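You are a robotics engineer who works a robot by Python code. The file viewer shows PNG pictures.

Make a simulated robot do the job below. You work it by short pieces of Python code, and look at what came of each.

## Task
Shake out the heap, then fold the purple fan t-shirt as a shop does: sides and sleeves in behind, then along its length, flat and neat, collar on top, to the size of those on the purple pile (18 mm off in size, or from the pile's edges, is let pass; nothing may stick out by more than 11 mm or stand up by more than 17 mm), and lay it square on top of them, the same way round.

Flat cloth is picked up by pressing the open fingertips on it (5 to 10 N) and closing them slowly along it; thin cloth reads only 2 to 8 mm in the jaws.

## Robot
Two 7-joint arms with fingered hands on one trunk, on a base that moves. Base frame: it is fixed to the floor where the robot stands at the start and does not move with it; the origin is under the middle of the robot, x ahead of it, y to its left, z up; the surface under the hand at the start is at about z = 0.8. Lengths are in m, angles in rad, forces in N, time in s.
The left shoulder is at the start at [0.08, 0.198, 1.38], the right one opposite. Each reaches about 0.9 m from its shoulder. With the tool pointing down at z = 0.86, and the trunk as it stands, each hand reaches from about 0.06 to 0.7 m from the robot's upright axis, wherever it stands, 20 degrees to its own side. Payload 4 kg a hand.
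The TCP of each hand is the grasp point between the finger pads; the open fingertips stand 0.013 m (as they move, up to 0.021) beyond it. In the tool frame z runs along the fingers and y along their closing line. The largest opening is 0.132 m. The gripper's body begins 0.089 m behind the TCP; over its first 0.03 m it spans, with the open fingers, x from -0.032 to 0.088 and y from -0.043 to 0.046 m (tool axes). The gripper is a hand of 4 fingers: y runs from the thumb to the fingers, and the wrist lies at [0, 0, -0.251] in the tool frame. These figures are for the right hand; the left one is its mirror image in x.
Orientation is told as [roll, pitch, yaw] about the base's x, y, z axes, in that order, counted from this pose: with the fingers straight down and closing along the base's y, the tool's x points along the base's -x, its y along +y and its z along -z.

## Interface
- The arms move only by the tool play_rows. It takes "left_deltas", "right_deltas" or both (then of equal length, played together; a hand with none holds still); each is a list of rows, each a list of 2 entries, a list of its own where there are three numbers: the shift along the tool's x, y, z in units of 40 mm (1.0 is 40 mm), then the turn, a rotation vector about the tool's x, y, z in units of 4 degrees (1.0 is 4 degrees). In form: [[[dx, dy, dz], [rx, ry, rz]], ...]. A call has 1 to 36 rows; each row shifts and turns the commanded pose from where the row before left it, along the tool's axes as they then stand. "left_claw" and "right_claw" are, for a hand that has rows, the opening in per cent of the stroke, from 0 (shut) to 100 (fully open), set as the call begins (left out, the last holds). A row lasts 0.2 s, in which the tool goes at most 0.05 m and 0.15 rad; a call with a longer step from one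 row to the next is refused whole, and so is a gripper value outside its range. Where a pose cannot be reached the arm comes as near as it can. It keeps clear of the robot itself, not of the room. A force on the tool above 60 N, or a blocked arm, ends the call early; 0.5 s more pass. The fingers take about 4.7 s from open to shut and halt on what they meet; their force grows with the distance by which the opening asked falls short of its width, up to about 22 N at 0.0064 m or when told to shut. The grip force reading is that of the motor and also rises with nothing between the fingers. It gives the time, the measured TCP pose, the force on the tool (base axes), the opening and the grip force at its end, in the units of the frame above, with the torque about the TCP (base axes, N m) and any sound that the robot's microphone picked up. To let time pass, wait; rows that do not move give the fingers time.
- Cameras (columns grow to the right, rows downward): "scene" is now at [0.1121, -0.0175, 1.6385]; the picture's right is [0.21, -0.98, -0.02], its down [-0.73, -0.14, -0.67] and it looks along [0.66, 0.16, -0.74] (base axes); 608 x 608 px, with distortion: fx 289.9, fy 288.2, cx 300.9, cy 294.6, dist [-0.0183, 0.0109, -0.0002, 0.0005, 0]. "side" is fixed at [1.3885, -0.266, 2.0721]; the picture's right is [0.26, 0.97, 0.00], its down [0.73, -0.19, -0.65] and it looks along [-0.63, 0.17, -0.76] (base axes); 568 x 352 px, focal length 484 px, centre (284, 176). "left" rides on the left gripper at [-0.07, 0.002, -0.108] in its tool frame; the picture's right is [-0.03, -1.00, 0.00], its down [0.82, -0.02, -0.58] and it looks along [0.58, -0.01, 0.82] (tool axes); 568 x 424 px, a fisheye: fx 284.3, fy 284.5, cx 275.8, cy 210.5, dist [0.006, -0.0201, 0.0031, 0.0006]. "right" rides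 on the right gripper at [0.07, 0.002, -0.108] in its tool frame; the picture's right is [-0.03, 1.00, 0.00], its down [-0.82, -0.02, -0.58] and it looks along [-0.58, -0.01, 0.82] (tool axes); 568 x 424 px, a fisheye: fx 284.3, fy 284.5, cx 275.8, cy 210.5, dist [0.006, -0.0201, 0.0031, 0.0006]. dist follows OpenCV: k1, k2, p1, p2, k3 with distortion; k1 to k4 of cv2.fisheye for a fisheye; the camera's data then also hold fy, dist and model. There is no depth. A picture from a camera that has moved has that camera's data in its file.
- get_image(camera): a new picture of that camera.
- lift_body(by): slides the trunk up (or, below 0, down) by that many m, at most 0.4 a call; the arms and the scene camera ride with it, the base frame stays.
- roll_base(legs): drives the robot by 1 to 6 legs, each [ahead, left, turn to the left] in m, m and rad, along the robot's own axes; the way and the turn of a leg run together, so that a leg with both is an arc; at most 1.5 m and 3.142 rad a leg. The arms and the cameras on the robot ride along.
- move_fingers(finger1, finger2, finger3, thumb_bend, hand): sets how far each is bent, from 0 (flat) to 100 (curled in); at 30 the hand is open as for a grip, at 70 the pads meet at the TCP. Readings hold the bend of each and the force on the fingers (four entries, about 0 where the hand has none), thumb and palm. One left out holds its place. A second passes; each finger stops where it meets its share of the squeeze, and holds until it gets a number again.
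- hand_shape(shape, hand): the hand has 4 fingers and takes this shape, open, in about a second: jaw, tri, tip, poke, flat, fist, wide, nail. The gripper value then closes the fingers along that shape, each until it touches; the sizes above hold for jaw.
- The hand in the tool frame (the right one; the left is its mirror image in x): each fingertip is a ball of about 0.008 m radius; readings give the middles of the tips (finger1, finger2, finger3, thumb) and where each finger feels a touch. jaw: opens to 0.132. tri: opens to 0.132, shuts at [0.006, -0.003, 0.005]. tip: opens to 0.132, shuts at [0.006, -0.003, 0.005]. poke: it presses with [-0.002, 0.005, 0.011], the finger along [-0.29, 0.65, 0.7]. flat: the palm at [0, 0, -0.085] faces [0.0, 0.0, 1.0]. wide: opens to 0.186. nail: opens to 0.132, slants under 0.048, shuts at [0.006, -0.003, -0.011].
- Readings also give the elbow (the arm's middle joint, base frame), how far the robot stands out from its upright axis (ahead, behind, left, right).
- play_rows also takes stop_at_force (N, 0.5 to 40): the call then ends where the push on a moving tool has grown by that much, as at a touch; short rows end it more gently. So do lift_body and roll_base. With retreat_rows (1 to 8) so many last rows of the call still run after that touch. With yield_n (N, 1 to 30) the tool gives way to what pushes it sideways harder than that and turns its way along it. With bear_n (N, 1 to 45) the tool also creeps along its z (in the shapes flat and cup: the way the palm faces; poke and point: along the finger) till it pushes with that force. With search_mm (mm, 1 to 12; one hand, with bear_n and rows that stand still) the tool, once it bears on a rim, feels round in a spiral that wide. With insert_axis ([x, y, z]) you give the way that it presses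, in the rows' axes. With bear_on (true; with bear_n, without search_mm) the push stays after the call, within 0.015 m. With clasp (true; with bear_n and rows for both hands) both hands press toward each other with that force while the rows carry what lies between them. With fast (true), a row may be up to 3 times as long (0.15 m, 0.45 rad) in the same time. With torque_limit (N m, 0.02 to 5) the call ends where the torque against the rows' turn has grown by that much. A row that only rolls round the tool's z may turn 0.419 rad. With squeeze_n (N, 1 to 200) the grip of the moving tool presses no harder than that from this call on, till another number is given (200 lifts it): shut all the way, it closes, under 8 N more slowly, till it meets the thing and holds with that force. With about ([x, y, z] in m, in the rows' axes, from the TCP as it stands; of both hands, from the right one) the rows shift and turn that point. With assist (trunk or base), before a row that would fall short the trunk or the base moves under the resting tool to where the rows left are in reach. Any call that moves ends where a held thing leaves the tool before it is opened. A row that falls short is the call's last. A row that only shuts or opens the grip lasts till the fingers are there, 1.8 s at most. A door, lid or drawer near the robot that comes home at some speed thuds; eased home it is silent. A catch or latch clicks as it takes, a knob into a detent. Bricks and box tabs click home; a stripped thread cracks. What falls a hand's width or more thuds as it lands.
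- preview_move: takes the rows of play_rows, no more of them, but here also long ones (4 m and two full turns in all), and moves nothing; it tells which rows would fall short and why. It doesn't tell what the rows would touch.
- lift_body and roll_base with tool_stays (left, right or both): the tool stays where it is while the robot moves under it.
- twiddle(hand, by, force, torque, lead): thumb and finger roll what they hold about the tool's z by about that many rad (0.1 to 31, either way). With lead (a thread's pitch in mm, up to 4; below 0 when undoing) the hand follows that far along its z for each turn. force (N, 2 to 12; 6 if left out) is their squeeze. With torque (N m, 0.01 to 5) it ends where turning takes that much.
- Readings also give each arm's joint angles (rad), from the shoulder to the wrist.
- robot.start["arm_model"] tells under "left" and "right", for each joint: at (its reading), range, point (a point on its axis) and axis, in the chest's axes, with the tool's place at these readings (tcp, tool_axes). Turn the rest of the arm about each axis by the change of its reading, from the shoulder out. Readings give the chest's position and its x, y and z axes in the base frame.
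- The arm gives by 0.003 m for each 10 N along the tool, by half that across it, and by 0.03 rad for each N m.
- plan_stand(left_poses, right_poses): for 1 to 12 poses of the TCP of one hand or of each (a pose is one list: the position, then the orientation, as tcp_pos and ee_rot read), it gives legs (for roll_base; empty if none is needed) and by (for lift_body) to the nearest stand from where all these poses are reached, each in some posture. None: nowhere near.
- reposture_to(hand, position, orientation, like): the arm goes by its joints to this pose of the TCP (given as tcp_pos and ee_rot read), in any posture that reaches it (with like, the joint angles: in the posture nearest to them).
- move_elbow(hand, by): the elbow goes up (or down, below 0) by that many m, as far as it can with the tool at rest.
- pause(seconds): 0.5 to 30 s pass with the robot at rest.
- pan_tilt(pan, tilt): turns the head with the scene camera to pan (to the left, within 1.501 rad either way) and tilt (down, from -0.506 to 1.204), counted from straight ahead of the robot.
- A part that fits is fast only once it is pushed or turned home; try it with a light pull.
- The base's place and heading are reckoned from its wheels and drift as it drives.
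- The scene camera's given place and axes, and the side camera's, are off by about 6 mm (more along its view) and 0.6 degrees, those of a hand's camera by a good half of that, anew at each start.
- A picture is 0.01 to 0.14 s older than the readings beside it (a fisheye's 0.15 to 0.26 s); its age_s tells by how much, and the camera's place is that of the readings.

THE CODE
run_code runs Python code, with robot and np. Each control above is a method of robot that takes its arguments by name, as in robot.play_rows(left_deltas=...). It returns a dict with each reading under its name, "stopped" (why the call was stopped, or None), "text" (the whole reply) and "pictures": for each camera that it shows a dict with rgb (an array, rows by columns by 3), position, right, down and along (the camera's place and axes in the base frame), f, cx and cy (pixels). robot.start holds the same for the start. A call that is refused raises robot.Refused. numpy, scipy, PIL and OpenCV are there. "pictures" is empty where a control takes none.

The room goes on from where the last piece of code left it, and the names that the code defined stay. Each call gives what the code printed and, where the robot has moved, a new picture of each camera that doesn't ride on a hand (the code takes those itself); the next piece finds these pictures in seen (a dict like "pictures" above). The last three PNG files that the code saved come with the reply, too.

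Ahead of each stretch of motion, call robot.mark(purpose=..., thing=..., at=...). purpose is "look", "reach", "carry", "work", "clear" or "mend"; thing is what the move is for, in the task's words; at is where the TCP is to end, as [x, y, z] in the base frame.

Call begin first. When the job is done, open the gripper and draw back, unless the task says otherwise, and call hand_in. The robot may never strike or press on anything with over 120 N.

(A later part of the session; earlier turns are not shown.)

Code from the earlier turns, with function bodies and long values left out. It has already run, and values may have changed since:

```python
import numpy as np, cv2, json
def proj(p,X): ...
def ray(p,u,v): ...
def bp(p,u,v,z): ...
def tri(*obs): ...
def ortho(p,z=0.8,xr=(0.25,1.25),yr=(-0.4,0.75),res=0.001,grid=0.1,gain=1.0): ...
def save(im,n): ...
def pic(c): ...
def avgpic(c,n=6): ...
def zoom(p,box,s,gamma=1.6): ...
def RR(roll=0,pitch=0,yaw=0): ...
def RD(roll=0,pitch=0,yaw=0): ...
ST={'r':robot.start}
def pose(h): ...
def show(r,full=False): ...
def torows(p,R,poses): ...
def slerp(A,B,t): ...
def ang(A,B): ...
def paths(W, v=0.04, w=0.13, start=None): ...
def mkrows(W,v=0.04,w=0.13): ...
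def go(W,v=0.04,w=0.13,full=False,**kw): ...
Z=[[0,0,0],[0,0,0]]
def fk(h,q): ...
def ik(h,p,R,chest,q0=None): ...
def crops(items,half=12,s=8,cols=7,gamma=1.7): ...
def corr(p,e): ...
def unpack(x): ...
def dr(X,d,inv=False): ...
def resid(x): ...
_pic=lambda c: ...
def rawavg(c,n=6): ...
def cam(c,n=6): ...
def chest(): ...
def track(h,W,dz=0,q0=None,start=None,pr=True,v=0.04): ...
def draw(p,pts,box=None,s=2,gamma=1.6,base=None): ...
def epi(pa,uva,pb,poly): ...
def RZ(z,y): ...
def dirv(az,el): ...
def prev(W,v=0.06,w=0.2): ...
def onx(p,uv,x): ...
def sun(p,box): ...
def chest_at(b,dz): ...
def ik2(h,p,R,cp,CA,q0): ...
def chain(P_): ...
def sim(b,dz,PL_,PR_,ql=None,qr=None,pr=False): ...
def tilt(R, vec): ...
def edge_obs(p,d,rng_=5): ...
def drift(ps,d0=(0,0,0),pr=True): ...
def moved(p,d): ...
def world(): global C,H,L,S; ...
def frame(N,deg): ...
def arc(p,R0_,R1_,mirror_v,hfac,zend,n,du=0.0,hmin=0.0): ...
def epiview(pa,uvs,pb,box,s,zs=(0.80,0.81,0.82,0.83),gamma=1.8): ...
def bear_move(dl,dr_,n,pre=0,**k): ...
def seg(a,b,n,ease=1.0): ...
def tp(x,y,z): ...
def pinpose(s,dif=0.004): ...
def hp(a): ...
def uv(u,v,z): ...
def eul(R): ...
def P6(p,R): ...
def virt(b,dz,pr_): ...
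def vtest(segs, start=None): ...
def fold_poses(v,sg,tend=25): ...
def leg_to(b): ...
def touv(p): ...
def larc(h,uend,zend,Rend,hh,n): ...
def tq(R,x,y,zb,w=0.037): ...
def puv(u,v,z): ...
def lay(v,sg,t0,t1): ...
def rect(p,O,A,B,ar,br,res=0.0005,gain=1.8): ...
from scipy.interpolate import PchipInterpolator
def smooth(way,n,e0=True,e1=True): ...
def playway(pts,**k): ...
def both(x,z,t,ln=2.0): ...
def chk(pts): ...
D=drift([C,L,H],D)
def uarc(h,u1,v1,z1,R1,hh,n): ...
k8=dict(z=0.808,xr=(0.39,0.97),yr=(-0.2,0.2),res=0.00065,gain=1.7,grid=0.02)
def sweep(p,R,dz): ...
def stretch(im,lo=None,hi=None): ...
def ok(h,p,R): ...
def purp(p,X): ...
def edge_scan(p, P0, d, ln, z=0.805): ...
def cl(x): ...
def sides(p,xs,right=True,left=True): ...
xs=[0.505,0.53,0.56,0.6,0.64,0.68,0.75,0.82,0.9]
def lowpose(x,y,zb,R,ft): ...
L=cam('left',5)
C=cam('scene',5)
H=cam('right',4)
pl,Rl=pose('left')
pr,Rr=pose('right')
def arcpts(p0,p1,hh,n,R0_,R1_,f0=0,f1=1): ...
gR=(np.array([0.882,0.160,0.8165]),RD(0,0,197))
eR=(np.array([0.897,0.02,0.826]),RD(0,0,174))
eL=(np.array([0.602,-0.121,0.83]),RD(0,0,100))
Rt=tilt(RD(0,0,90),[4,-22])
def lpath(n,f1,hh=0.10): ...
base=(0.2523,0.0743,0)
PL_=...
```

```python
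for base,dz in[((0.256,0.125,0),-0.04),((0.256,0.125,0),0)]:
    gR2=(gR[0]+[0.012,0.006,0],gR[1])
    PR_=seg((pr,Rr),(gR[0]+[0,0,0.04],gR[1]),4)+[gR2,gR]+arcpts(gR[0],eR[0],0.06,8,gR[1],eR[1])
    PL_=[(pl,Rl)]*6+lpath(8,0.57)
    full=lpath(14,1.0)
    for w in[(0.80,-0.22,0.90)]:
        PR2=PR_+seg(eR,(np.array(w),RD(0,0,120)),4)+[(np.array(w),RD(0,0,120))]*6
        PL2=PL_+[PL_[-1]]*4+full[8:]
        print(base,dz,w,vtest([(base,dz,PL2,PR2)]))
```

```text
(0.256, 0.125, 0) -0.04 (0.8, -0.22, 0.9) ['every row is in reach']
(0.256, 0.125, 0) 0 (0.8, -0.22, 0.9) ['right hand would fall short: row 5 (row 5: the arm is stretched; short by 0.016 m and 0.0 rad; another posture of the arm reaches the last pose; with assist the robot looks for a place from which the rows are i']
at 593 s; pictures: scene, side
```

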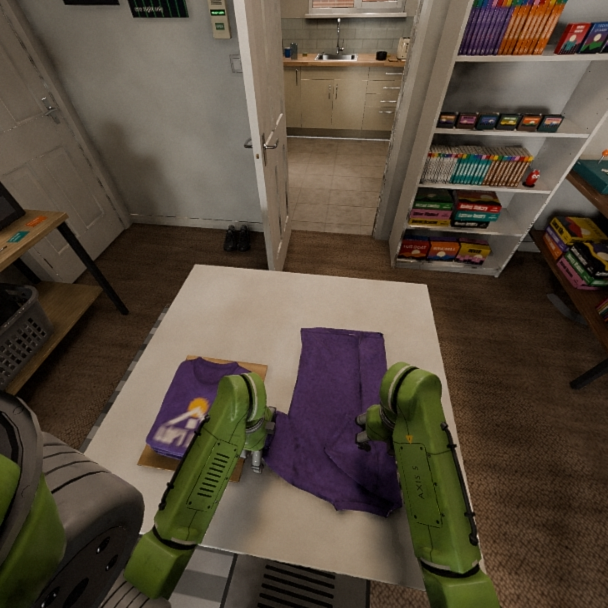

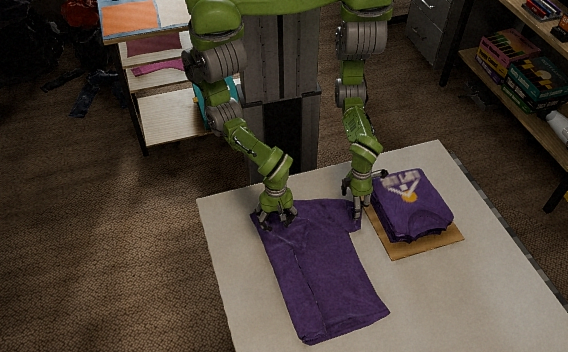

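```python
robot.mark(purpose='mend',thing='purple fan t-shirt: take the left hem corner',at=[0.882,0.16,0.817])
r=go({'left':[(pl+[0.002,-0.008,0.004],Rl)],'right':[(np.array([0.79,0.04,0.915]),RD(0,0,190))]},v=0.04,right_claw=24)
r=show(robot.roll_base(legs=[leg_to((0.256,0.125,0.001))],tool_stays='left'))
r=show(robot.lift_body(by=-0.04,tool_stays='left'))
print(r['robot x, y, heading'],r['chest position'])
W={'right':[(np.array([0.878,0.156,0.85]),RD(0,0,197))]}
r=prev(W)
if 'every row' in r['text']: r=go(W,v=0.03)
world();D=drift([C,L,H],D);S=moved(cam('side',5),D)
p,R=pose('right');tips=[p+R@np.array(t) for t in ST['r']['right_fingertips']];print(np.round(tips,4))
kk=dict(z=0.805,xr=(0.80,0.96),yr=(0.05,0.22),res=0.0002,gain=2.0,grid=0.01)
save(np.hstack([draw(H,[np.array([t[0],t[1],0.805]) for t in tips],box=(140,40,440,290),s=3.2,gamma=2.3)[:800],ortho(H,**kk)[:800]]),'u1.png')
save(zoom(L,(130,50,450,330),2.6,gamma=2.5),'u2.png')
```

```text
t 594.7 stopped None
  left [0.5489, 0.1958, 0.8374] [0.0, 0.2, 90.1] F [0.0, -3.4, -1.9] w 0.0 g 0.1 ff [0.0, 0.1, 0.0, 0.0, 0.0, 0.0] q [-0.239, -0.801, 0.812, 1.861, 2.276, 2.37, -0.644]
  right [0.7909, 0.0418, 0.9134] [0.5, -0.4, -169.8] F [-5.5, -5.9, -0.8] w 0.0317 g 0.2 ff [0.0, 0.0, 0.1, 0.0, 0.1, 0.1] q [-0.398, 0.138, 1.03, 0.686, 2.218, 2.379, -2.251]
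t 597.0 stopped None
  left [0.5488, 0.1945, 0.8381] [0.0, 0.3, 90.1] F [-0.5, -3.9, -1.0] w 0.0 g 0.1 ff [0.0, 0.0, 0.1, 0.0, 0.0, 0.0] q [-0.454, -0.735, 0.791, 1.84, 2.25, 2.409, -0.454]
  right [0.7943, 0.0911, 0.9135] [0.4, -0.1, -169.8] F [-5.0, -6.8, 0.9] w 0.0317 g 0.0 ff [0.1, 0.1, 0.0, 0.0, 0.1, 0.0] q [-0.398, 0.131, 1.03, 0.696, 2.224, 2.374, -2.248]
t 598.5 stopped None
  left [0.5479, 0.1937, 0.8394] [0.0, 0.3, 90.1] F [0.0, -4.1, -1.0] w 0.0 g 0.1 ff [0.0, 0.2, 0.0, 0.0, 0.0, 0.1] q [-0.457, -0.761, 0.869, 1.871, 2.117, 2.581, -0.581]
  right [0.7933, 0.0909, 0.874] [0.3, 0.0, -169.9] F [-3.7, -6.4, -1.7] w 0.0317 g 0.0 ff [0.0, 0.0, 0.0, 0.0, 0.0, 0.0] q [-0.396, 0.14, 0.955, 0.763, 2.222, 2.377, -2.25]
[0.2582, 0.1239, -0.001] [0.2597, 0.0953, 1.2859]
2 rows: ['every row is in reach']
t 599.8 stopped None
  left [0.5483, 0.1938, 0.8393] [0.0, 0.3, 90.1] F [0.0, -2.7, 0.3] w 0.0 g 0.0 ff [0.1, 0.0, 0.0, 0.0, 0.1, 0.1] q [-0.463, -0.766, 0.89, 1.876, 2.075, 2.63, -0.618]
  right [0.8789, 0.1564, 0.8496] [0.3, -0.1, -163.0] F [-5.8, -7.0, -1.1] w 0.0317 g 0.1 ff [0.0, 0.1, 0.0, 0.0, 0.0, 0.0] q [-0.44, 0.805, 0.351, 0.449, 2.471, 1.97, -2.072]
n 136 d [0.0048 0.0003 0.0068] pile shift [0.0023 0.0044 0.    ] shirt shift [0.0048 0.0044 0.    ] med 0.18
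[[0.9037 0.1392 0.8444]
 [0.8683 0.1289 0.8447]
 [0.854  0.1741 0.8442]
 [0.8898 0.1852 0.8449]]
at 600 s; pictures: scene, side, u1.png, u2.png
```

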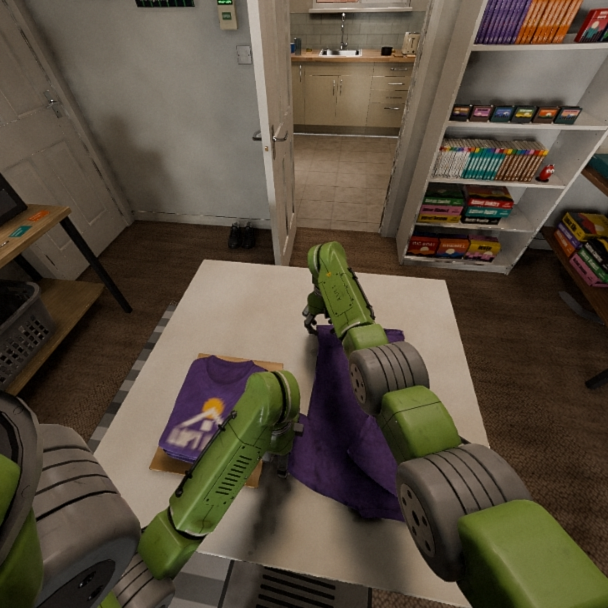

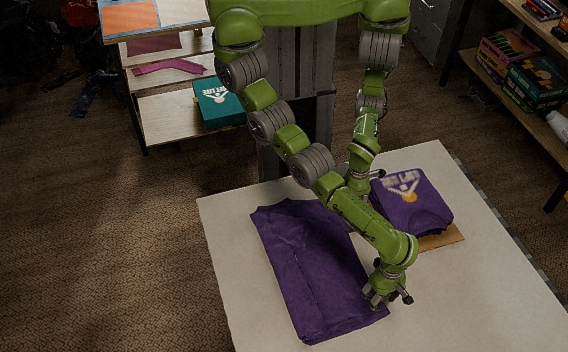

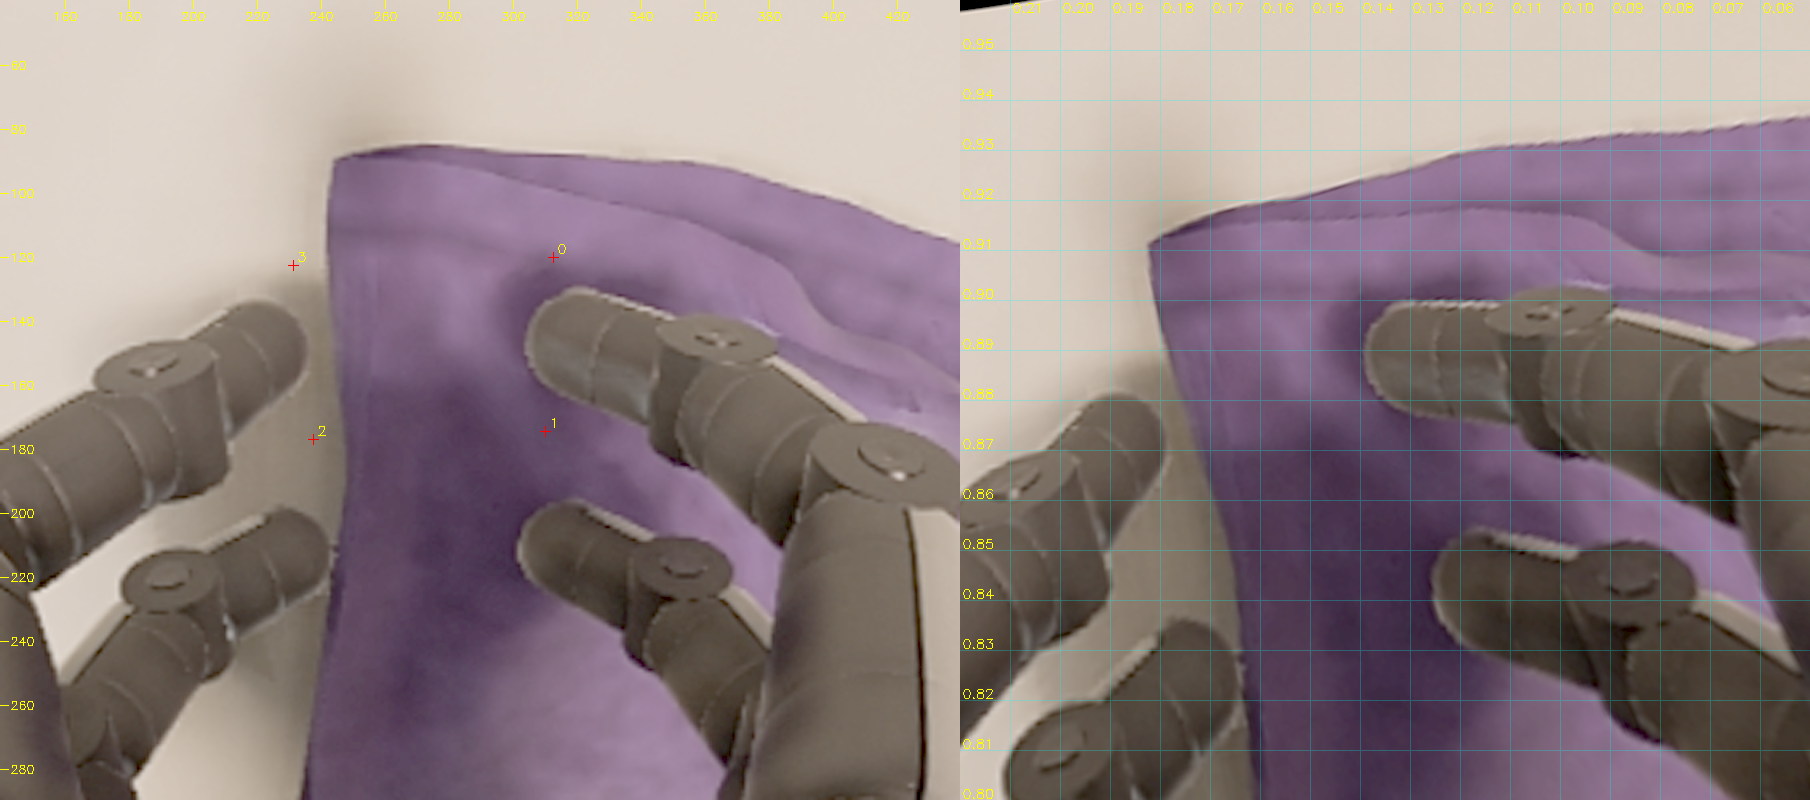

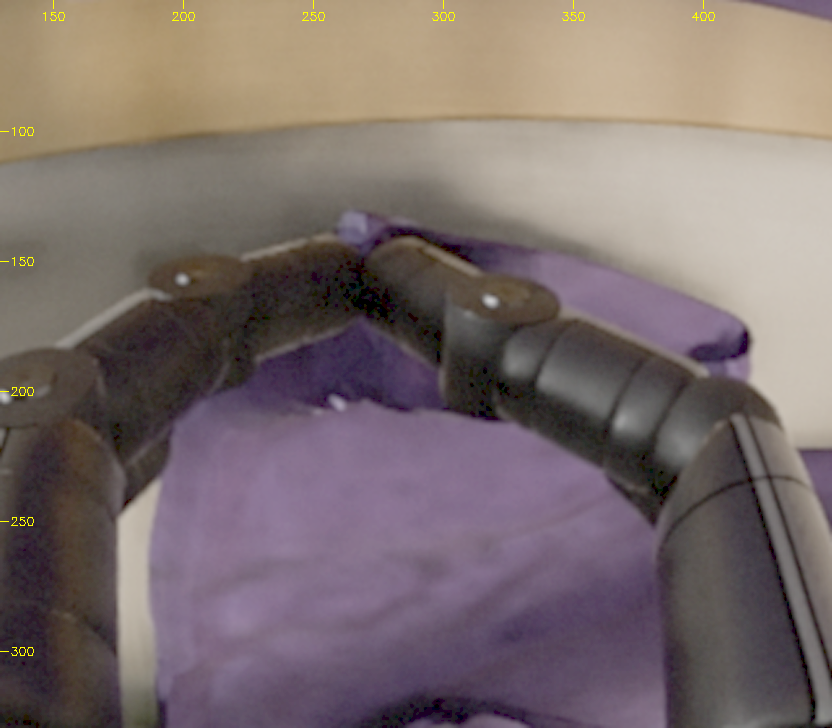

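```python
r=go({'right':[(np.array([0.8835,0.1635,0.8195]),RD(0,0,196))]},v=0.008,right_claw=20)
r=show(robot.play_rows(right_deltas=[Z]*4,bear_n=5))
r=show(robot.play_rows(right_deltas=[Z]*3,bear_n=5,right_claw=0))
H=cam('right',2);H=cam('right',3)
save(zoom(H,(120,30,460,300),3,gamma=2.3),'u3.png')
```

```text
t 601.2 stopped None
  left [0.5479, 0.1935, 0.8395] [0.0, 0.3, 90.1] F [-0.4, -3.5, 0.7] w 0.0 g 0.0 ff [0.1, 0.0, 0.0, 0.1, 0.0, 0.1] q [-0.461, -0.766, 0.89, 1.876, 2.075, 2.63, -0.62]
  right [0.8834, 0.1641, 0.8202] [-0.4, 0.6, -164.0] F [-4.5, -6.5, 1.6] w 0.0259 g 0.0 ff [0.0, 0.0, 0.0, 0.0, 0.0, 0.1] q [-0.443, 0.909, 0.182, 0.408, 2.562, 1.805, -1.967]
t 602.3 stopped None
  left [0.5477, 0.1934, 0.8396] [0.0, 0.3, 90.1] F [0.7, -4.1, 0.1] w 0.0 g 0.0 ff [0.0, 0.0, 0.0, 0.0, 0.0, 0.0] q [-0.461, -0.766, 0.89, 1.876, 2.075, 2.63, -0.62]
  right [0.8835, 0.1635, 0.8162] [-0.3, 0.7, -164.0] F [-5.3, -6.6, 2.7] w 0.0259 g 0.0 ff [0.1, 0.0, 0.0, 0.0, 0.0, 0.0] q [-0.443, 0.918, 0.162, 0.405, 2.571, 1.785, -1.958]
t 604.8 stopped None
  left [0.5477, 0.1937, 0.8394] [0.0, 0.3, 90.1] F [-0.9, -3.6, -0.5] w 0.0 g 0.1 ff [0.1, 0.1, 0.0, 0.0, 0.1, 0.0] q [-0.459, -0.766, 0.89, 1.874, 2.077, 2.63, -0.62]
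  right [0.8836, 0.1638, 0.8159] [-0.4, 0.5, -164.0] F [-2.9, -7.6, 5.4] w 0.0 g 22.1 ff [0.1, 0.0, 0.2, 0.0, 0.0, 0.0] q [-0.443, 0.937, 0.143, 0.393, 2.576, 1.777, -1.955]
at 606 s; pictures: scene, side, u3.png
```

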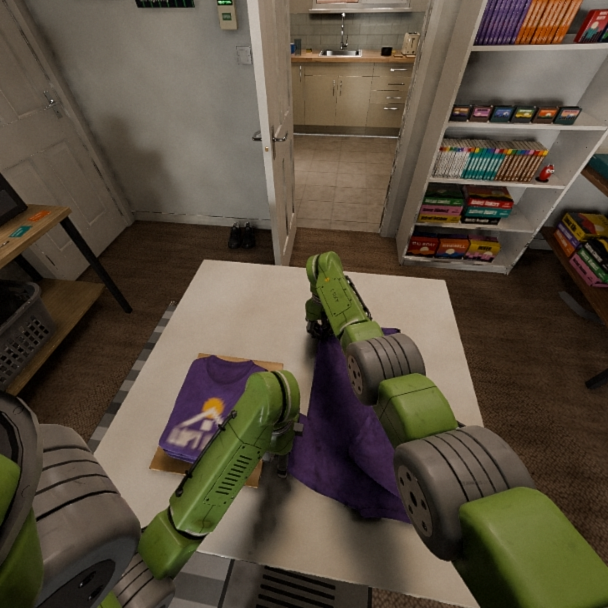

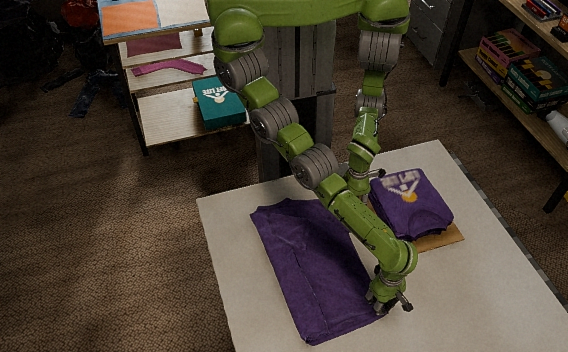

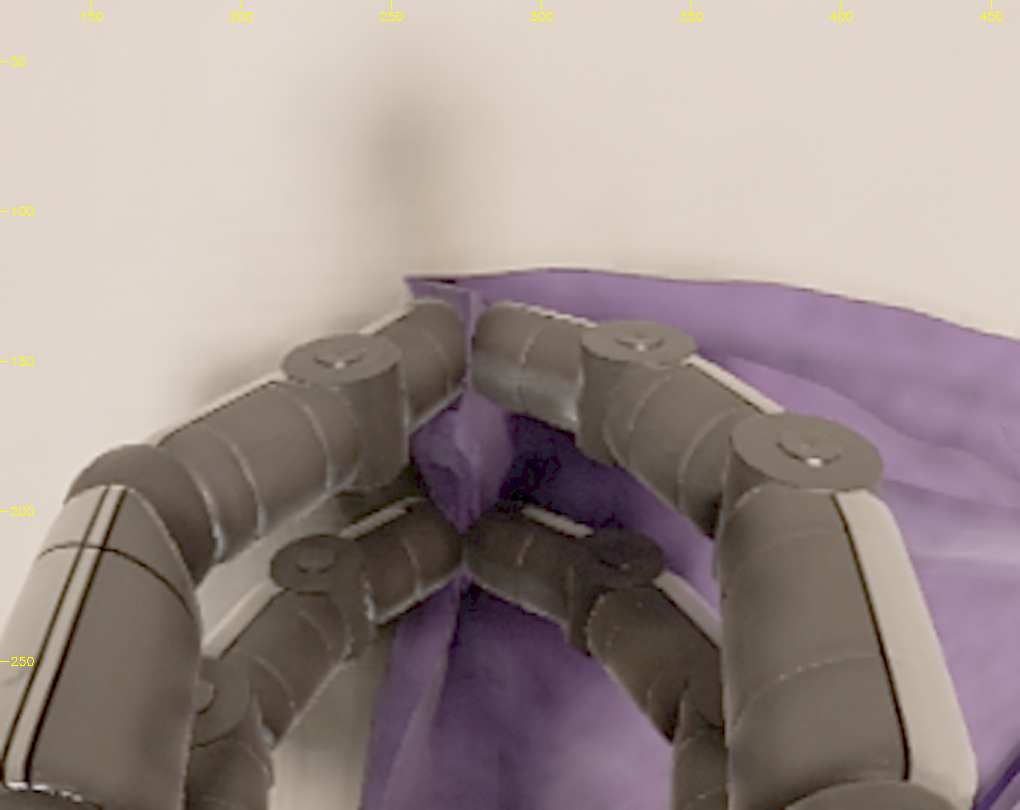

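```python
pl,Rl=pose('left');pr,Rr=pose('right')
robot.mark(purpose='mend',thing='purple fan t-shirt: left side folded in again',at=[0.893,0.038,0.828])
eR=(np.array([0.892,0.04,0.829]),tilt(RD(0,0,178),[0,8]))
n=20
WR=arcpts(pr,eR[0],0.052,n,Rr,eR[1]);WL=lpath(n,0.56,0.105)
rl=torows(pl,Rl,WL);rr=torows(pr,Rr,WR)
r=robot.preview_move(left_deltas=rl,right_deltas=rr);print(r['text'][:300])
if 'every row' in r['text']:
    r=show(robot.play_rows(left_deltas=rl,right_deltas=rr))
    L=cam('left',2);H=cam('right',3);S=moved(cam('side',4),D);C=cam('scene',2)
    print(sides(S,xs));print(sides(H,[0.8,0.85,0.88,0.91]))
    save(np.hstack([zoom(L,(0,0,568,424),1.7,gamma=2.2),zoom(H,(0,0,568,424),1.7,gamma=2.2)]),'v1.png')
    save(np.hstack([ortho(H,**k8),ortho(S,**k8)]),'v2.png')
```

```text
every row is in reach
left fingertips at the last pose, as now bent (base frame): [[0.569, 0.022, 0.927], [0.529, -0.013, 0.935], [0.631, -0.011, 0.942], [0.581, 0.024, 0.929]]
right fingertips at the last pose, as now bent (base frame): [[0.909, 0.031, 0.822], [0.873, 0.033, 0.822], [0.873, 0.048, 
t 611.0 stopped None
  left [0.5798, 0.0067, 0.9368] [-4.3, 22.0, 89.2] F [-0.2, -1.9, 0.1] w 0.0 g 0.0 ff [0.0, 0.1, 0.1, 0.0, 0.0, 0.0] q [-0.719, -0.354, 0.801, 1.873, 2.347, 2.608, -0.199]
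  right [0.8916, 0.0392, 0.8272] [-7.3, -0.4, 178.1] F [-4.9, -7.6, 0.9] w 0.0 g 21.4 ff [0.0, 0.1, 0.1, 0.0, 0.1, 0.0] q [-0.187, 0.585, 0.431, 0.66, 2.566, 2.035, -2.019]
['0.51: R -0.101 L nan', '0.53: R -0.097 L 0.120', '0.56: R -0.095 L nan', '0.60: R -0.093 L nan', '0.64: R -0.093 L nan', '0.68: R -0.091 L nan', '0.75: R -0.089 L nan', '0.82: R -0.089 L nan', '0.90: R -0.086 L 0.085']
['0.80: R -0.091 L nan', '0.85: R -0.087 L 0.094', '0.88: R -0.084 L nan', '0.91: R -0.081 L 0.087']
at 612 s; pictures: scene, side, v1.png, v2.png
```

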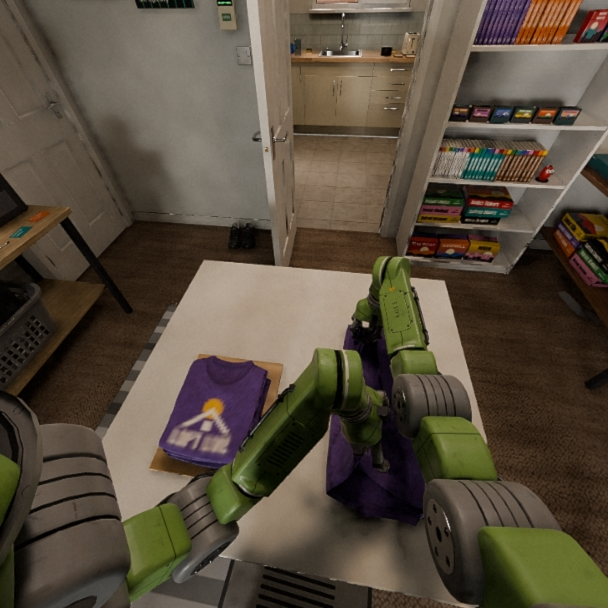

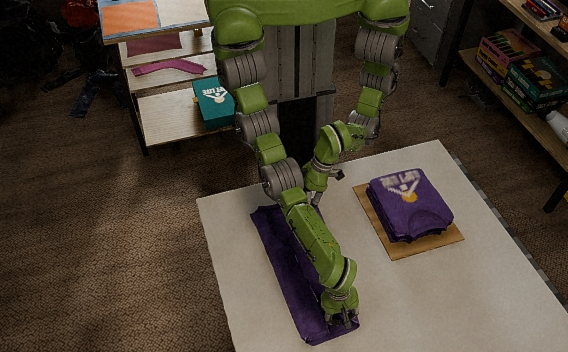

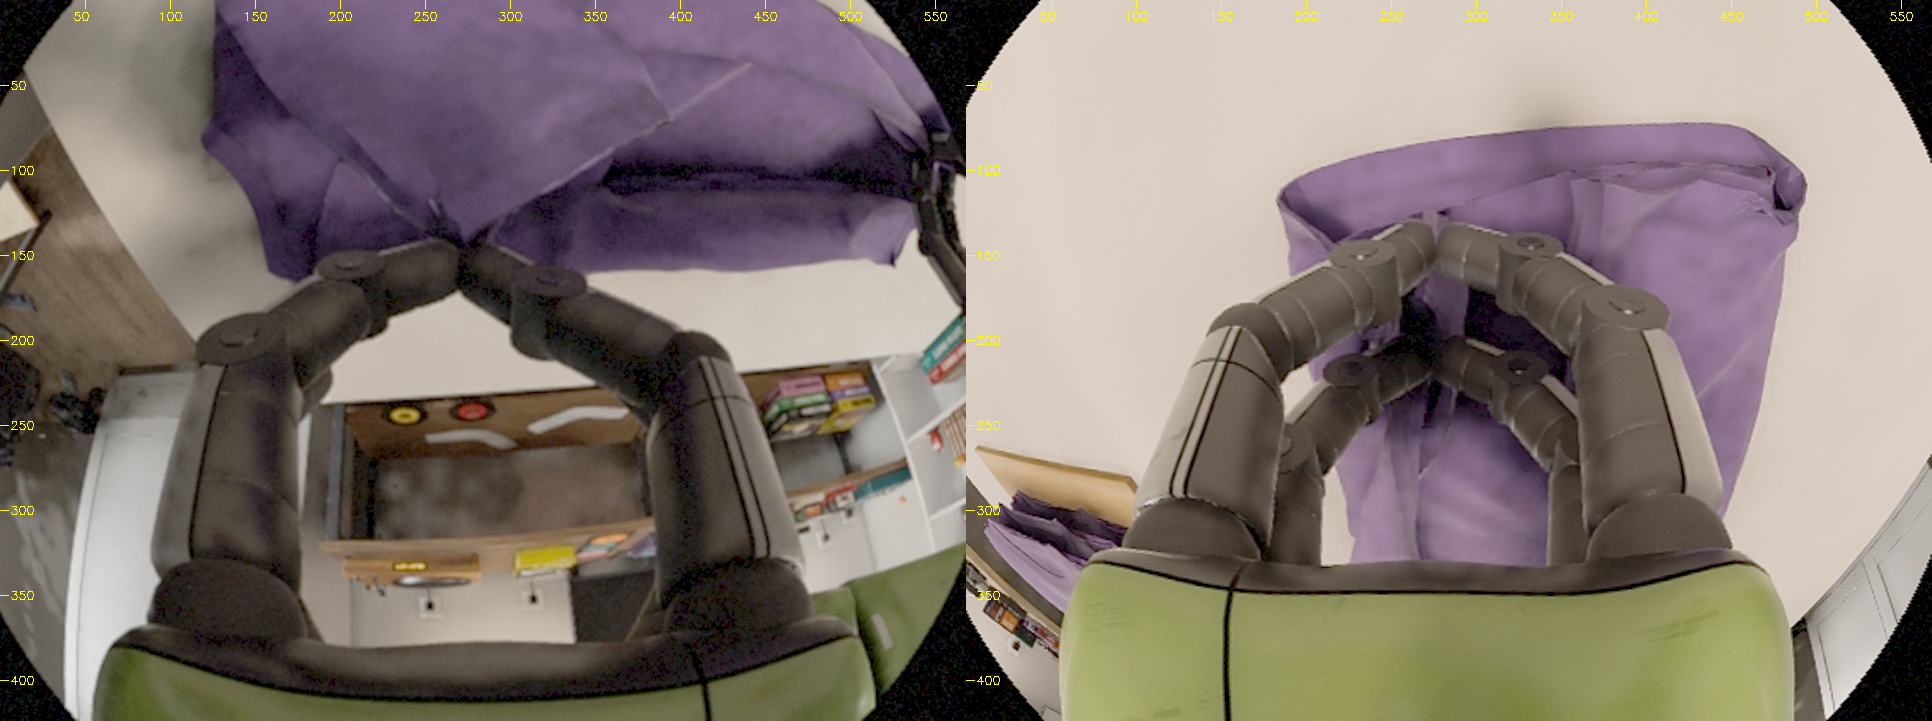

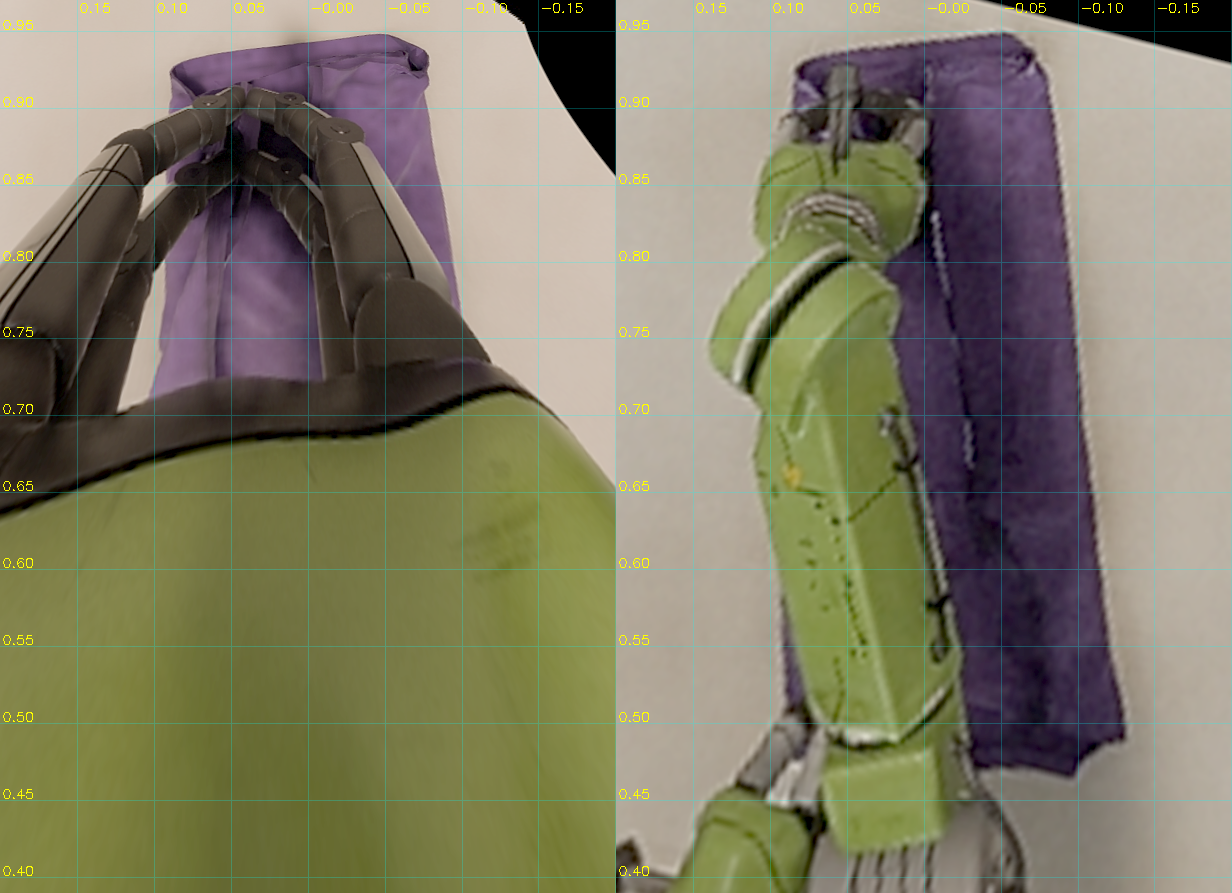

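```python
pl1,Rl1=pose('left');pr,Rr=pose('right')
Ra=tilt(RD(0,0,178),[0,15])
a=(pr+[0.006,0,-0.001],Ra)
r=show(robot.play_rows(right_deltas=torows(pr,Rr,seg((pr,Rr),a,3))))
pr,Rr=pose('right')
b=(pr+[0,-0.012,0.008],Rr);c=(pr+[-0.005,-0.035,0.045],RD(0,0,172));d=(np.array([0.80,-0.22,0.90]),RD(0,0,125))
WR=seg((pr,Rr),b,4)+seg(b,c,3)+seg(c,d,7)
robot.mark(purpose='clear',thing='purple fan t-shirt: let the hem corner go',at=d[0].tolist())
r=show(robot.play_rows(right_deltas=torows(pr,Rr,WR),right_claw=22))
robot.mark(purpose='mend',thing='purple fan t-shirt: left sleeve laid across',at=[0.598,-0.105,0.838])
eL2=np.array([0.598,-0.103,0.842])
way=np.array([pl1,[0.585,-0.025,0.928],[0.591,-0.06,0.903],[0.596,-0.088,0.868],eL2])
f=PchipInterpolator(np.linspace(0,1,5),way);tt=np.arange(1,13)/12;tt=tt-0.07*np.sin(2*np.pi*tt)
Re=tilt(RD(0,0,92),[3,-15])
WL=[(f(t),slerp(Rl1,Re,t)) for t in tt]
rl=torows(*pose('left'),WL)
r=robot.preview_move(left_deltas=rl);print(r['text'][:300])
if 'every row' in r['text']:
    r=show(robot.play_rows(left_deltas=rl))
    L=cam('left',2);H=cam('right',3);S=moved(cam('side',4),D);C=cam('scene',2)
    print(sides(S,xs));print(sides(L,xs[:6]));print(sides(H,xs[3:]))
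    save(np.hstack([zoom(L,(0,0,568,424),1.7,gamma=2.2),zoom(H,(0,0,568,424),1.7,gamma=2.2)]),'v3.png')
    save(np.hstack([ortho(C,**k8),ortho(S,**k8),ortho(H,**k8)]),'v4.png')
```

```text
t 613.6 stopped None
  left [0.5797, 0.0066, 0.9369] [-4.3, 22.1, 89.2] F [-0.2, -3.6, -0.2] w 0.0 g 0.1 ff [0.0, 0.0, 0.1, 0.1, 0.1, 0.0] q [-0.719, -0.353, 0.799, 1.874, 2.349, 2.604, -0.195]
  right [0.8974, 0.0405, 0.8269] [-15.4, -0.5, 177.8] F [-5.0, -6.8, 0.6] w 0.0 g 21.8 ff [0.0, 0.0, 0.1, 0.0, 0.1, 0.0] q [-0.126, 0.592, 0.4, 0.674, 2.73, 1.991, -2.042]
t 617.6 stopped None
  left [0.5796, 0.0064, 0.937] [-4.4, 22.1, 89.2] F [-0.5, -3.2, 0.1] w 0.0 g 0.2 ff [0.0, 0.1, 0.0, 0.0, 0.0, 0.0] q [-0.717, -0.353, 0.799, 1.876, 2.351, 2.604, -0.197]
  right [0.8009, -0.2215, 0.9009] [0.1, 0.1, 125.3] F [-4.2, -6.7, -1.1] w 0.0286 g 0.1 ff [0.0, 0.0, 0.0, 0.0, 0.0, 0.0] q [0.257, 0.096, 1.004, 0.885, 2.046, 2.606, -1.95]
every row is in reach
left fingertips at the last pose, as now bent (base frame): [[0.586, -0.086, 0.834], [0.547, -0.124, 0.839], [0.649, -0.119, 0.844], [0.598, -0.084, 0.837]]
t 621.2 stopped None
  left [0.5977, -0.1023, 0.8428] [-2.5, 15.3, 91.6] F [-0.3, -3.8, 0.2] w 0.0 g 0.0 ff [0.0, 0.0, 0.1, 0.0, 0.0, 0.0] q [-0.935, 0.061, 0.461, 1.527, 2.477, 2.231, 0.216]
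  right [0.8009, -0.2213, 0.9007] [0.1, 0.1, 125.3] F [-5.5, -5.8, 0.4] w 0.0286 g 0.2 ff [0.0, 0.0, 0.1, 0.0, 0.0, 0.0] q [0.257, 0.094, 1.028, 0.871, 2.03, 2.625, -1.965]
['0.51: R -0.081 L 0.093', '0.53: R -0.099 L 0.094', '0.56: R -0.095 L 0.096', '0.60: R -0.093 L 0.099', '0.64: R -0.094 L 0.099', '0.68: R -0.091 L 0.100', '0.75: R -0.090 L 0.100', '0.82: R -0.088 L 0.095', '0.90: R -0.086 L 0.087']
['0.51: R nan L nan', '0.53: R -0.112 L nan', '0.56: R -0.095 L nan', '0.60: R nan L nan', '0.64: R nan L nan', '0.68: R -0.094 L nan']
['0.60: R -0.090 L nan', '0.64: R -0.091 L nan', '0.68: R -0.091 L nan', '0.75: R -0.089 L 0.077', '0.82: R nan L nan', '0.90: R nan L nan']
at 621 s; pictures: scene, side, v3.png, v4.png
```

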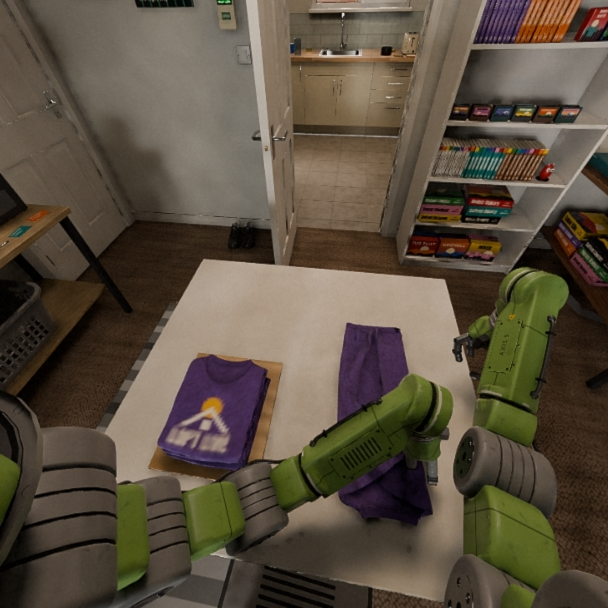

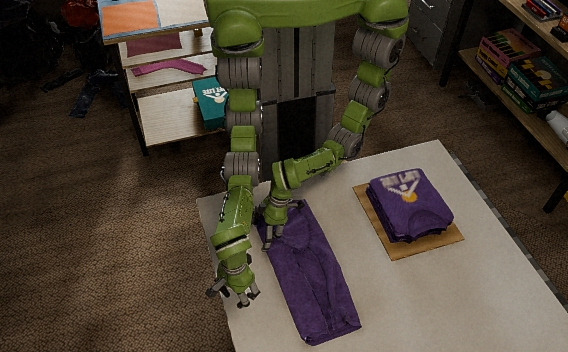

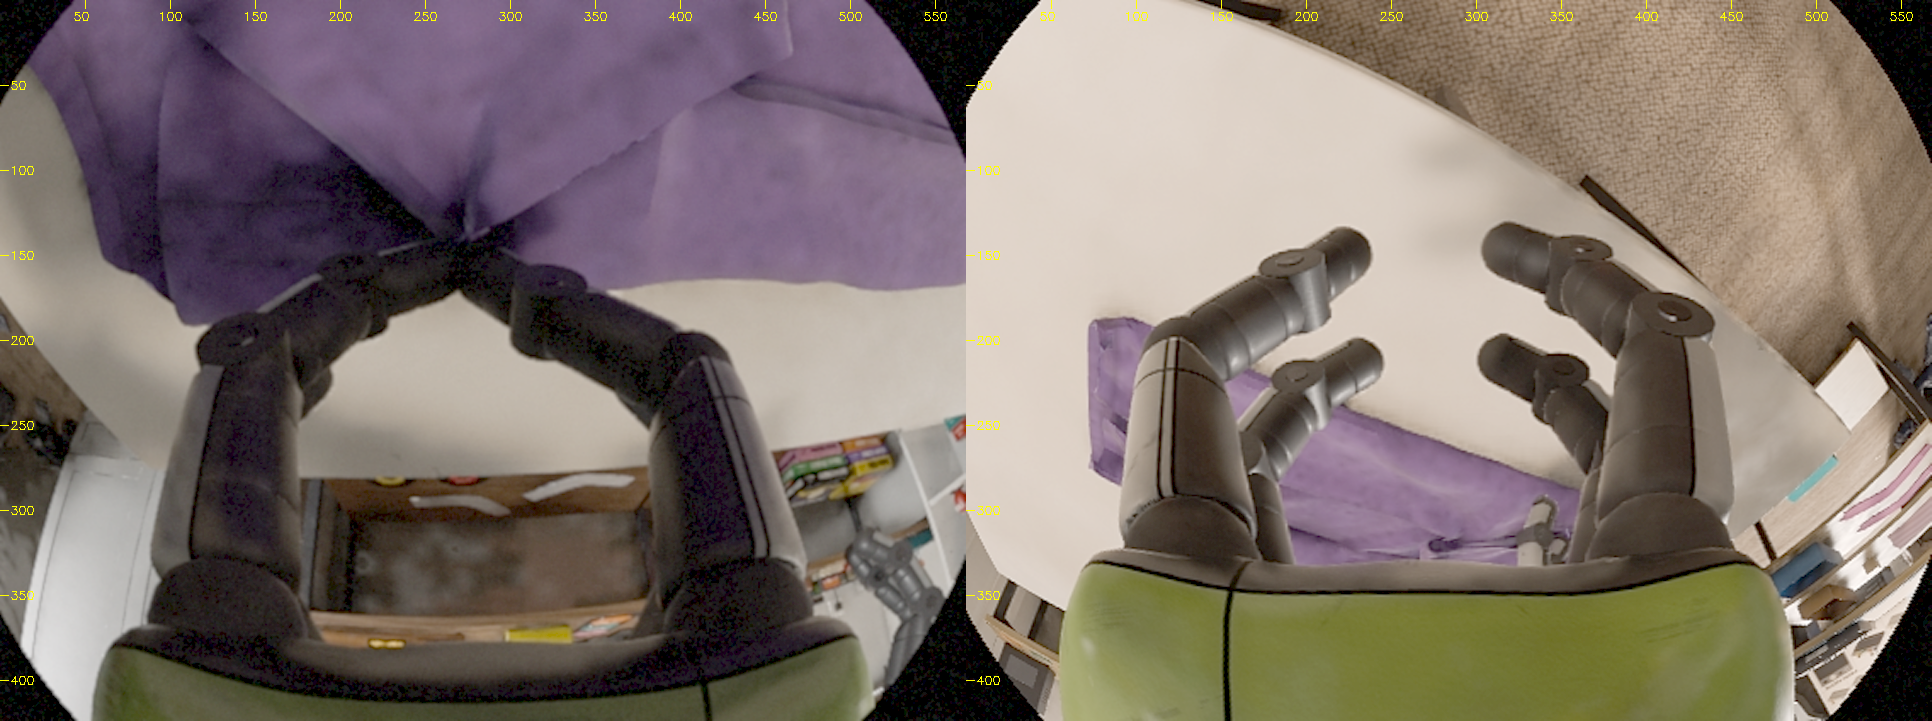

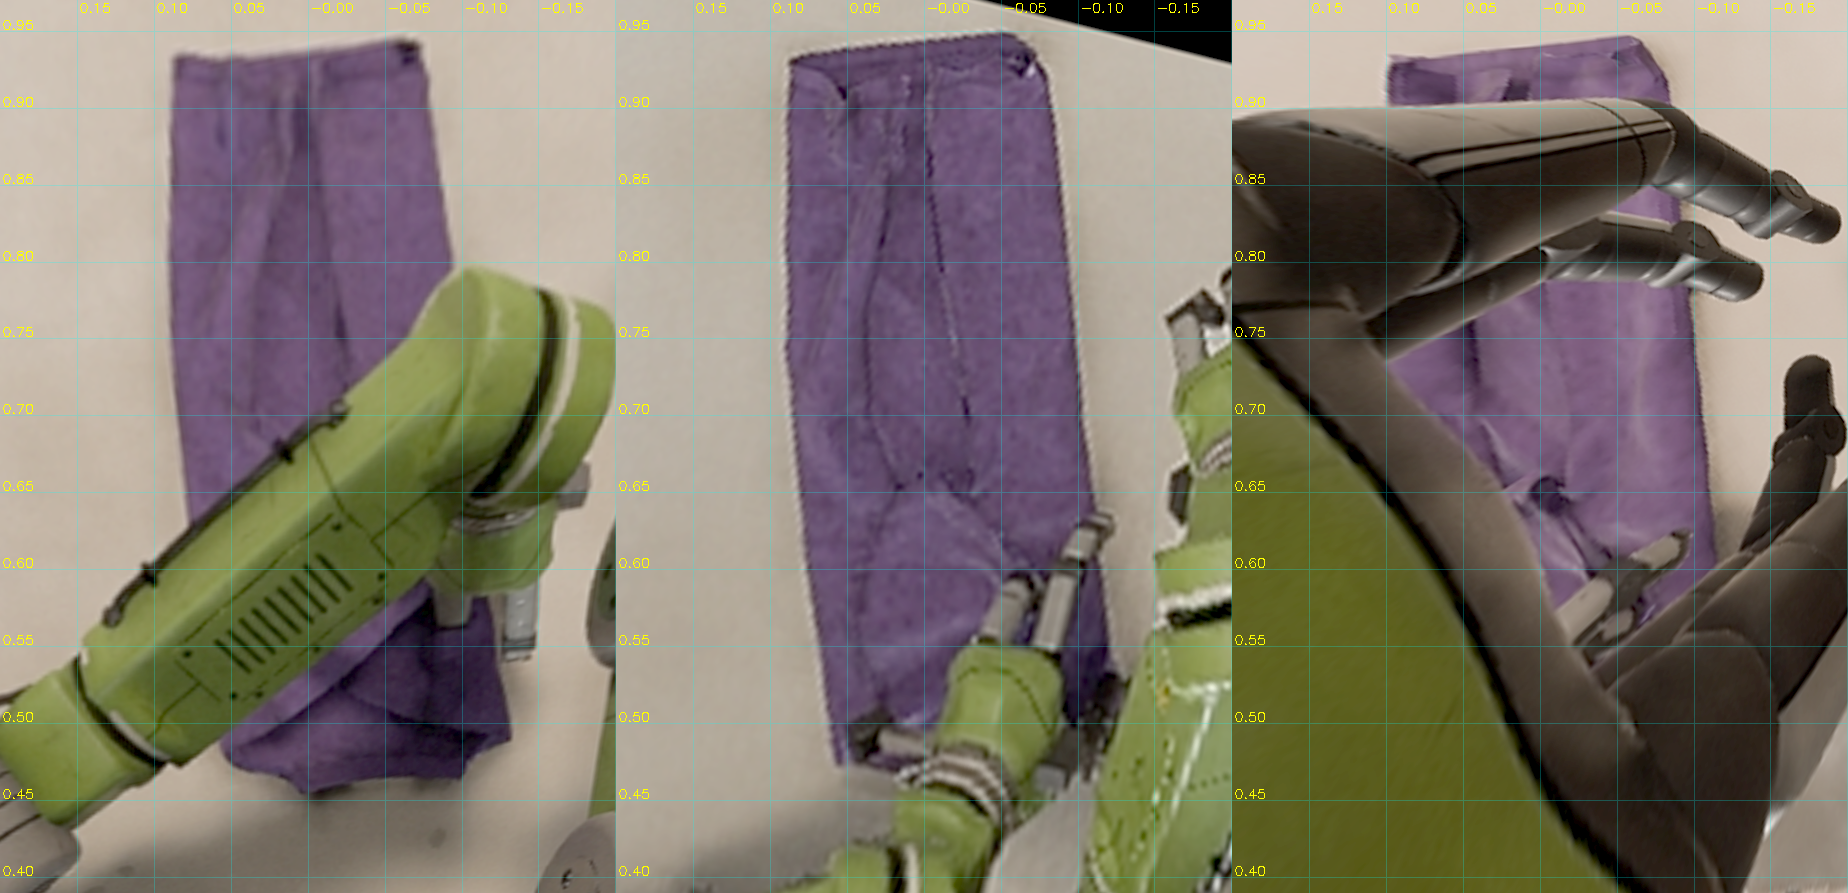

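```python
pl,Rl=pose('left')
r=go({'left':[(pl+[0.02,-0.016,-0.009],Rl)]},v=0.006)
L=cam('left',2);H=cam('right',3);S=moved(cam('side',6),D);C=cam('scene',4)
xs2=[0.485,0.495,0.505,0.53,0.56,0.6,0.64,0.68,0.75]
print(sides(S,xs2));print(sides(C,xs2))
save(np.hstack([zoom(L,(60,0,480,260),2.3,gamma=2.4),zoom(H,(240,230,420,345),5.2,gamma=2.4)]),'w1.png')
ks2=dict(z=0.808,xr=(0.44,0.74),yr=(-0.16,0.12),res=0.0004,gain=2.0,grid=0.02)
save(np.hstack([ortho(C,**ks2),ortho(S,**ks2)]),'w2.png')
```

```text
t 622.7 stopped None
  left [0.618, -0.119, 0.8336] [-2.3, 15.1, 91.7] F [-1.4, -2.9, 0.6] w 0.0 g 0.0 ff [0.1, 0.0, 0.1, 0.1, 0.0, 0.2] q [-0.922, 0.155, 0.408, 1.431, 2.525, 2.155, 0.244]
  right [0.801, -0.2214, 0.9006] [0.1, 0.1, 125.3] F [-5.8, -6.7, 0.3] w 0.0286 g 0.0 ff [0.1, 0.0, 0.0, 0.0, 0.1, 0.0] q [0.257, 0.094, 1.028, 0.871, 2.03, 2.625, -1.965]
['0.48: R nan L 0.077', '0.49: R nan L 0.079', '0.51: R nan L 0.080', '0.53: R nan L 0.083', '0.56: R -0.097 L 0.087', '0.60: R -0.040 L 0.091', '0.64: R -0.092 L 0.094', '0.68: R -0.092 L 0.097', '0.75: R -0.090 L 0.100']
numpy/_core/fromnumeric.py:3860: RuntimeWarning: Mean of empty slice.
  return _methods._mean(a, axis=axis, dtype=dtype,
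numpy/_core/_methods.py:144: RuntimeWarning: invalid value encountered in divide
  ret = ret.dtype.type(ret / rcount)
Traceback (most recent call last):
  File "code216", line 5, in <module>
    print(sides(S,xs2));print(sides(C,xs2))
                              ~~~~~^^^^^^^
  File "code195", line 22, in sides
    b=0.2-edge_scan(p,(x,0.2),(0,-1),0.16) if left else np.nan
          ~~~~~~~~~^^^^^^^^^^^^^^^^^^^^^^^
  File "code195", line 15, in edge_scan
    while j>0 and g[j]<mid: j-=1
                  ~^^^
IndexError: index 642 is out of bounds for axis 0 with size 640
at 623 s; pictures: scene, side
```

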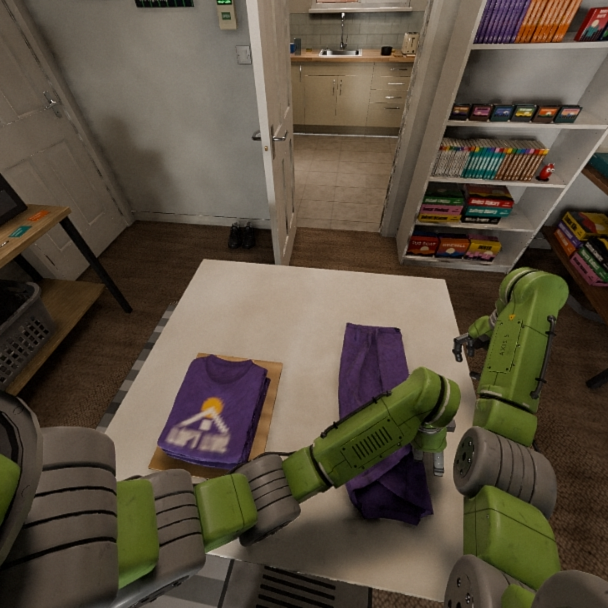

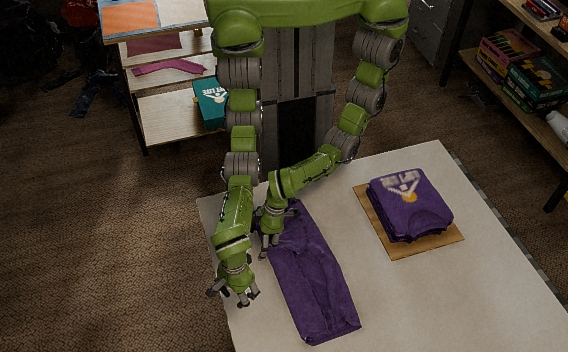

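```python
def edge_scan(p,P0,d,ln,z=0.805):
    s=np.arange(0,ln,0.00025);X=np.array([P0[0],P0[1],z])+s[:,None]*np.array([d[0],d[1],0])
    r_,g,b=purp(p,X);isc=(b>g*1.2+1)&(r_>g*1.02)
    k=np.where(np.convolve(isc,np.ones(8),'same')>=8)[0]
    if len(k)==0 or k[0]<40 or k[0]>len(s)-26: return np.nan
    k=k[0];lo=np.median(g[k+8:k+24]);hi=np.median(g[max(k-44,0):k-28])
    if hi<lo*1.3: return np.nan
    mid=(lo+hi)/2;j=k+8
    while j>0 and g[j]<mid: j-=1
    return s[j]
print(sides(C,xs2))
save(np.hstack([zoom(L,(60,0,480,260),2.3,gamma=2.4)[:595],zoom(H,(240,230,420,345),5.2,gamma=2.4)[:595]]),'w1.png')
ks2=dict(z=0.808,xr=(0.44,0.74),yr=(-0.16,0.12),res=0.0004,gain=2.0,grid=0.02)
save(np.hstack([ortho(C,**ks2),ortho(S,**ks2)]),'w2.png')
```

```text
['0.48: R -0.093 L nan', '0.49: R -0.104 L nan', '0.51: R -0.104 L nan', '0.53: R -0.100 L nan', '0.56: R -0.100 L nan', '0.60: R -0.077 L nan', '0.64: R nan L nan', '0.68: R nan L 0.097', '0.75: R -0.050 L 0.099']
at 623 s; pictures: w1.png, w2.png
```

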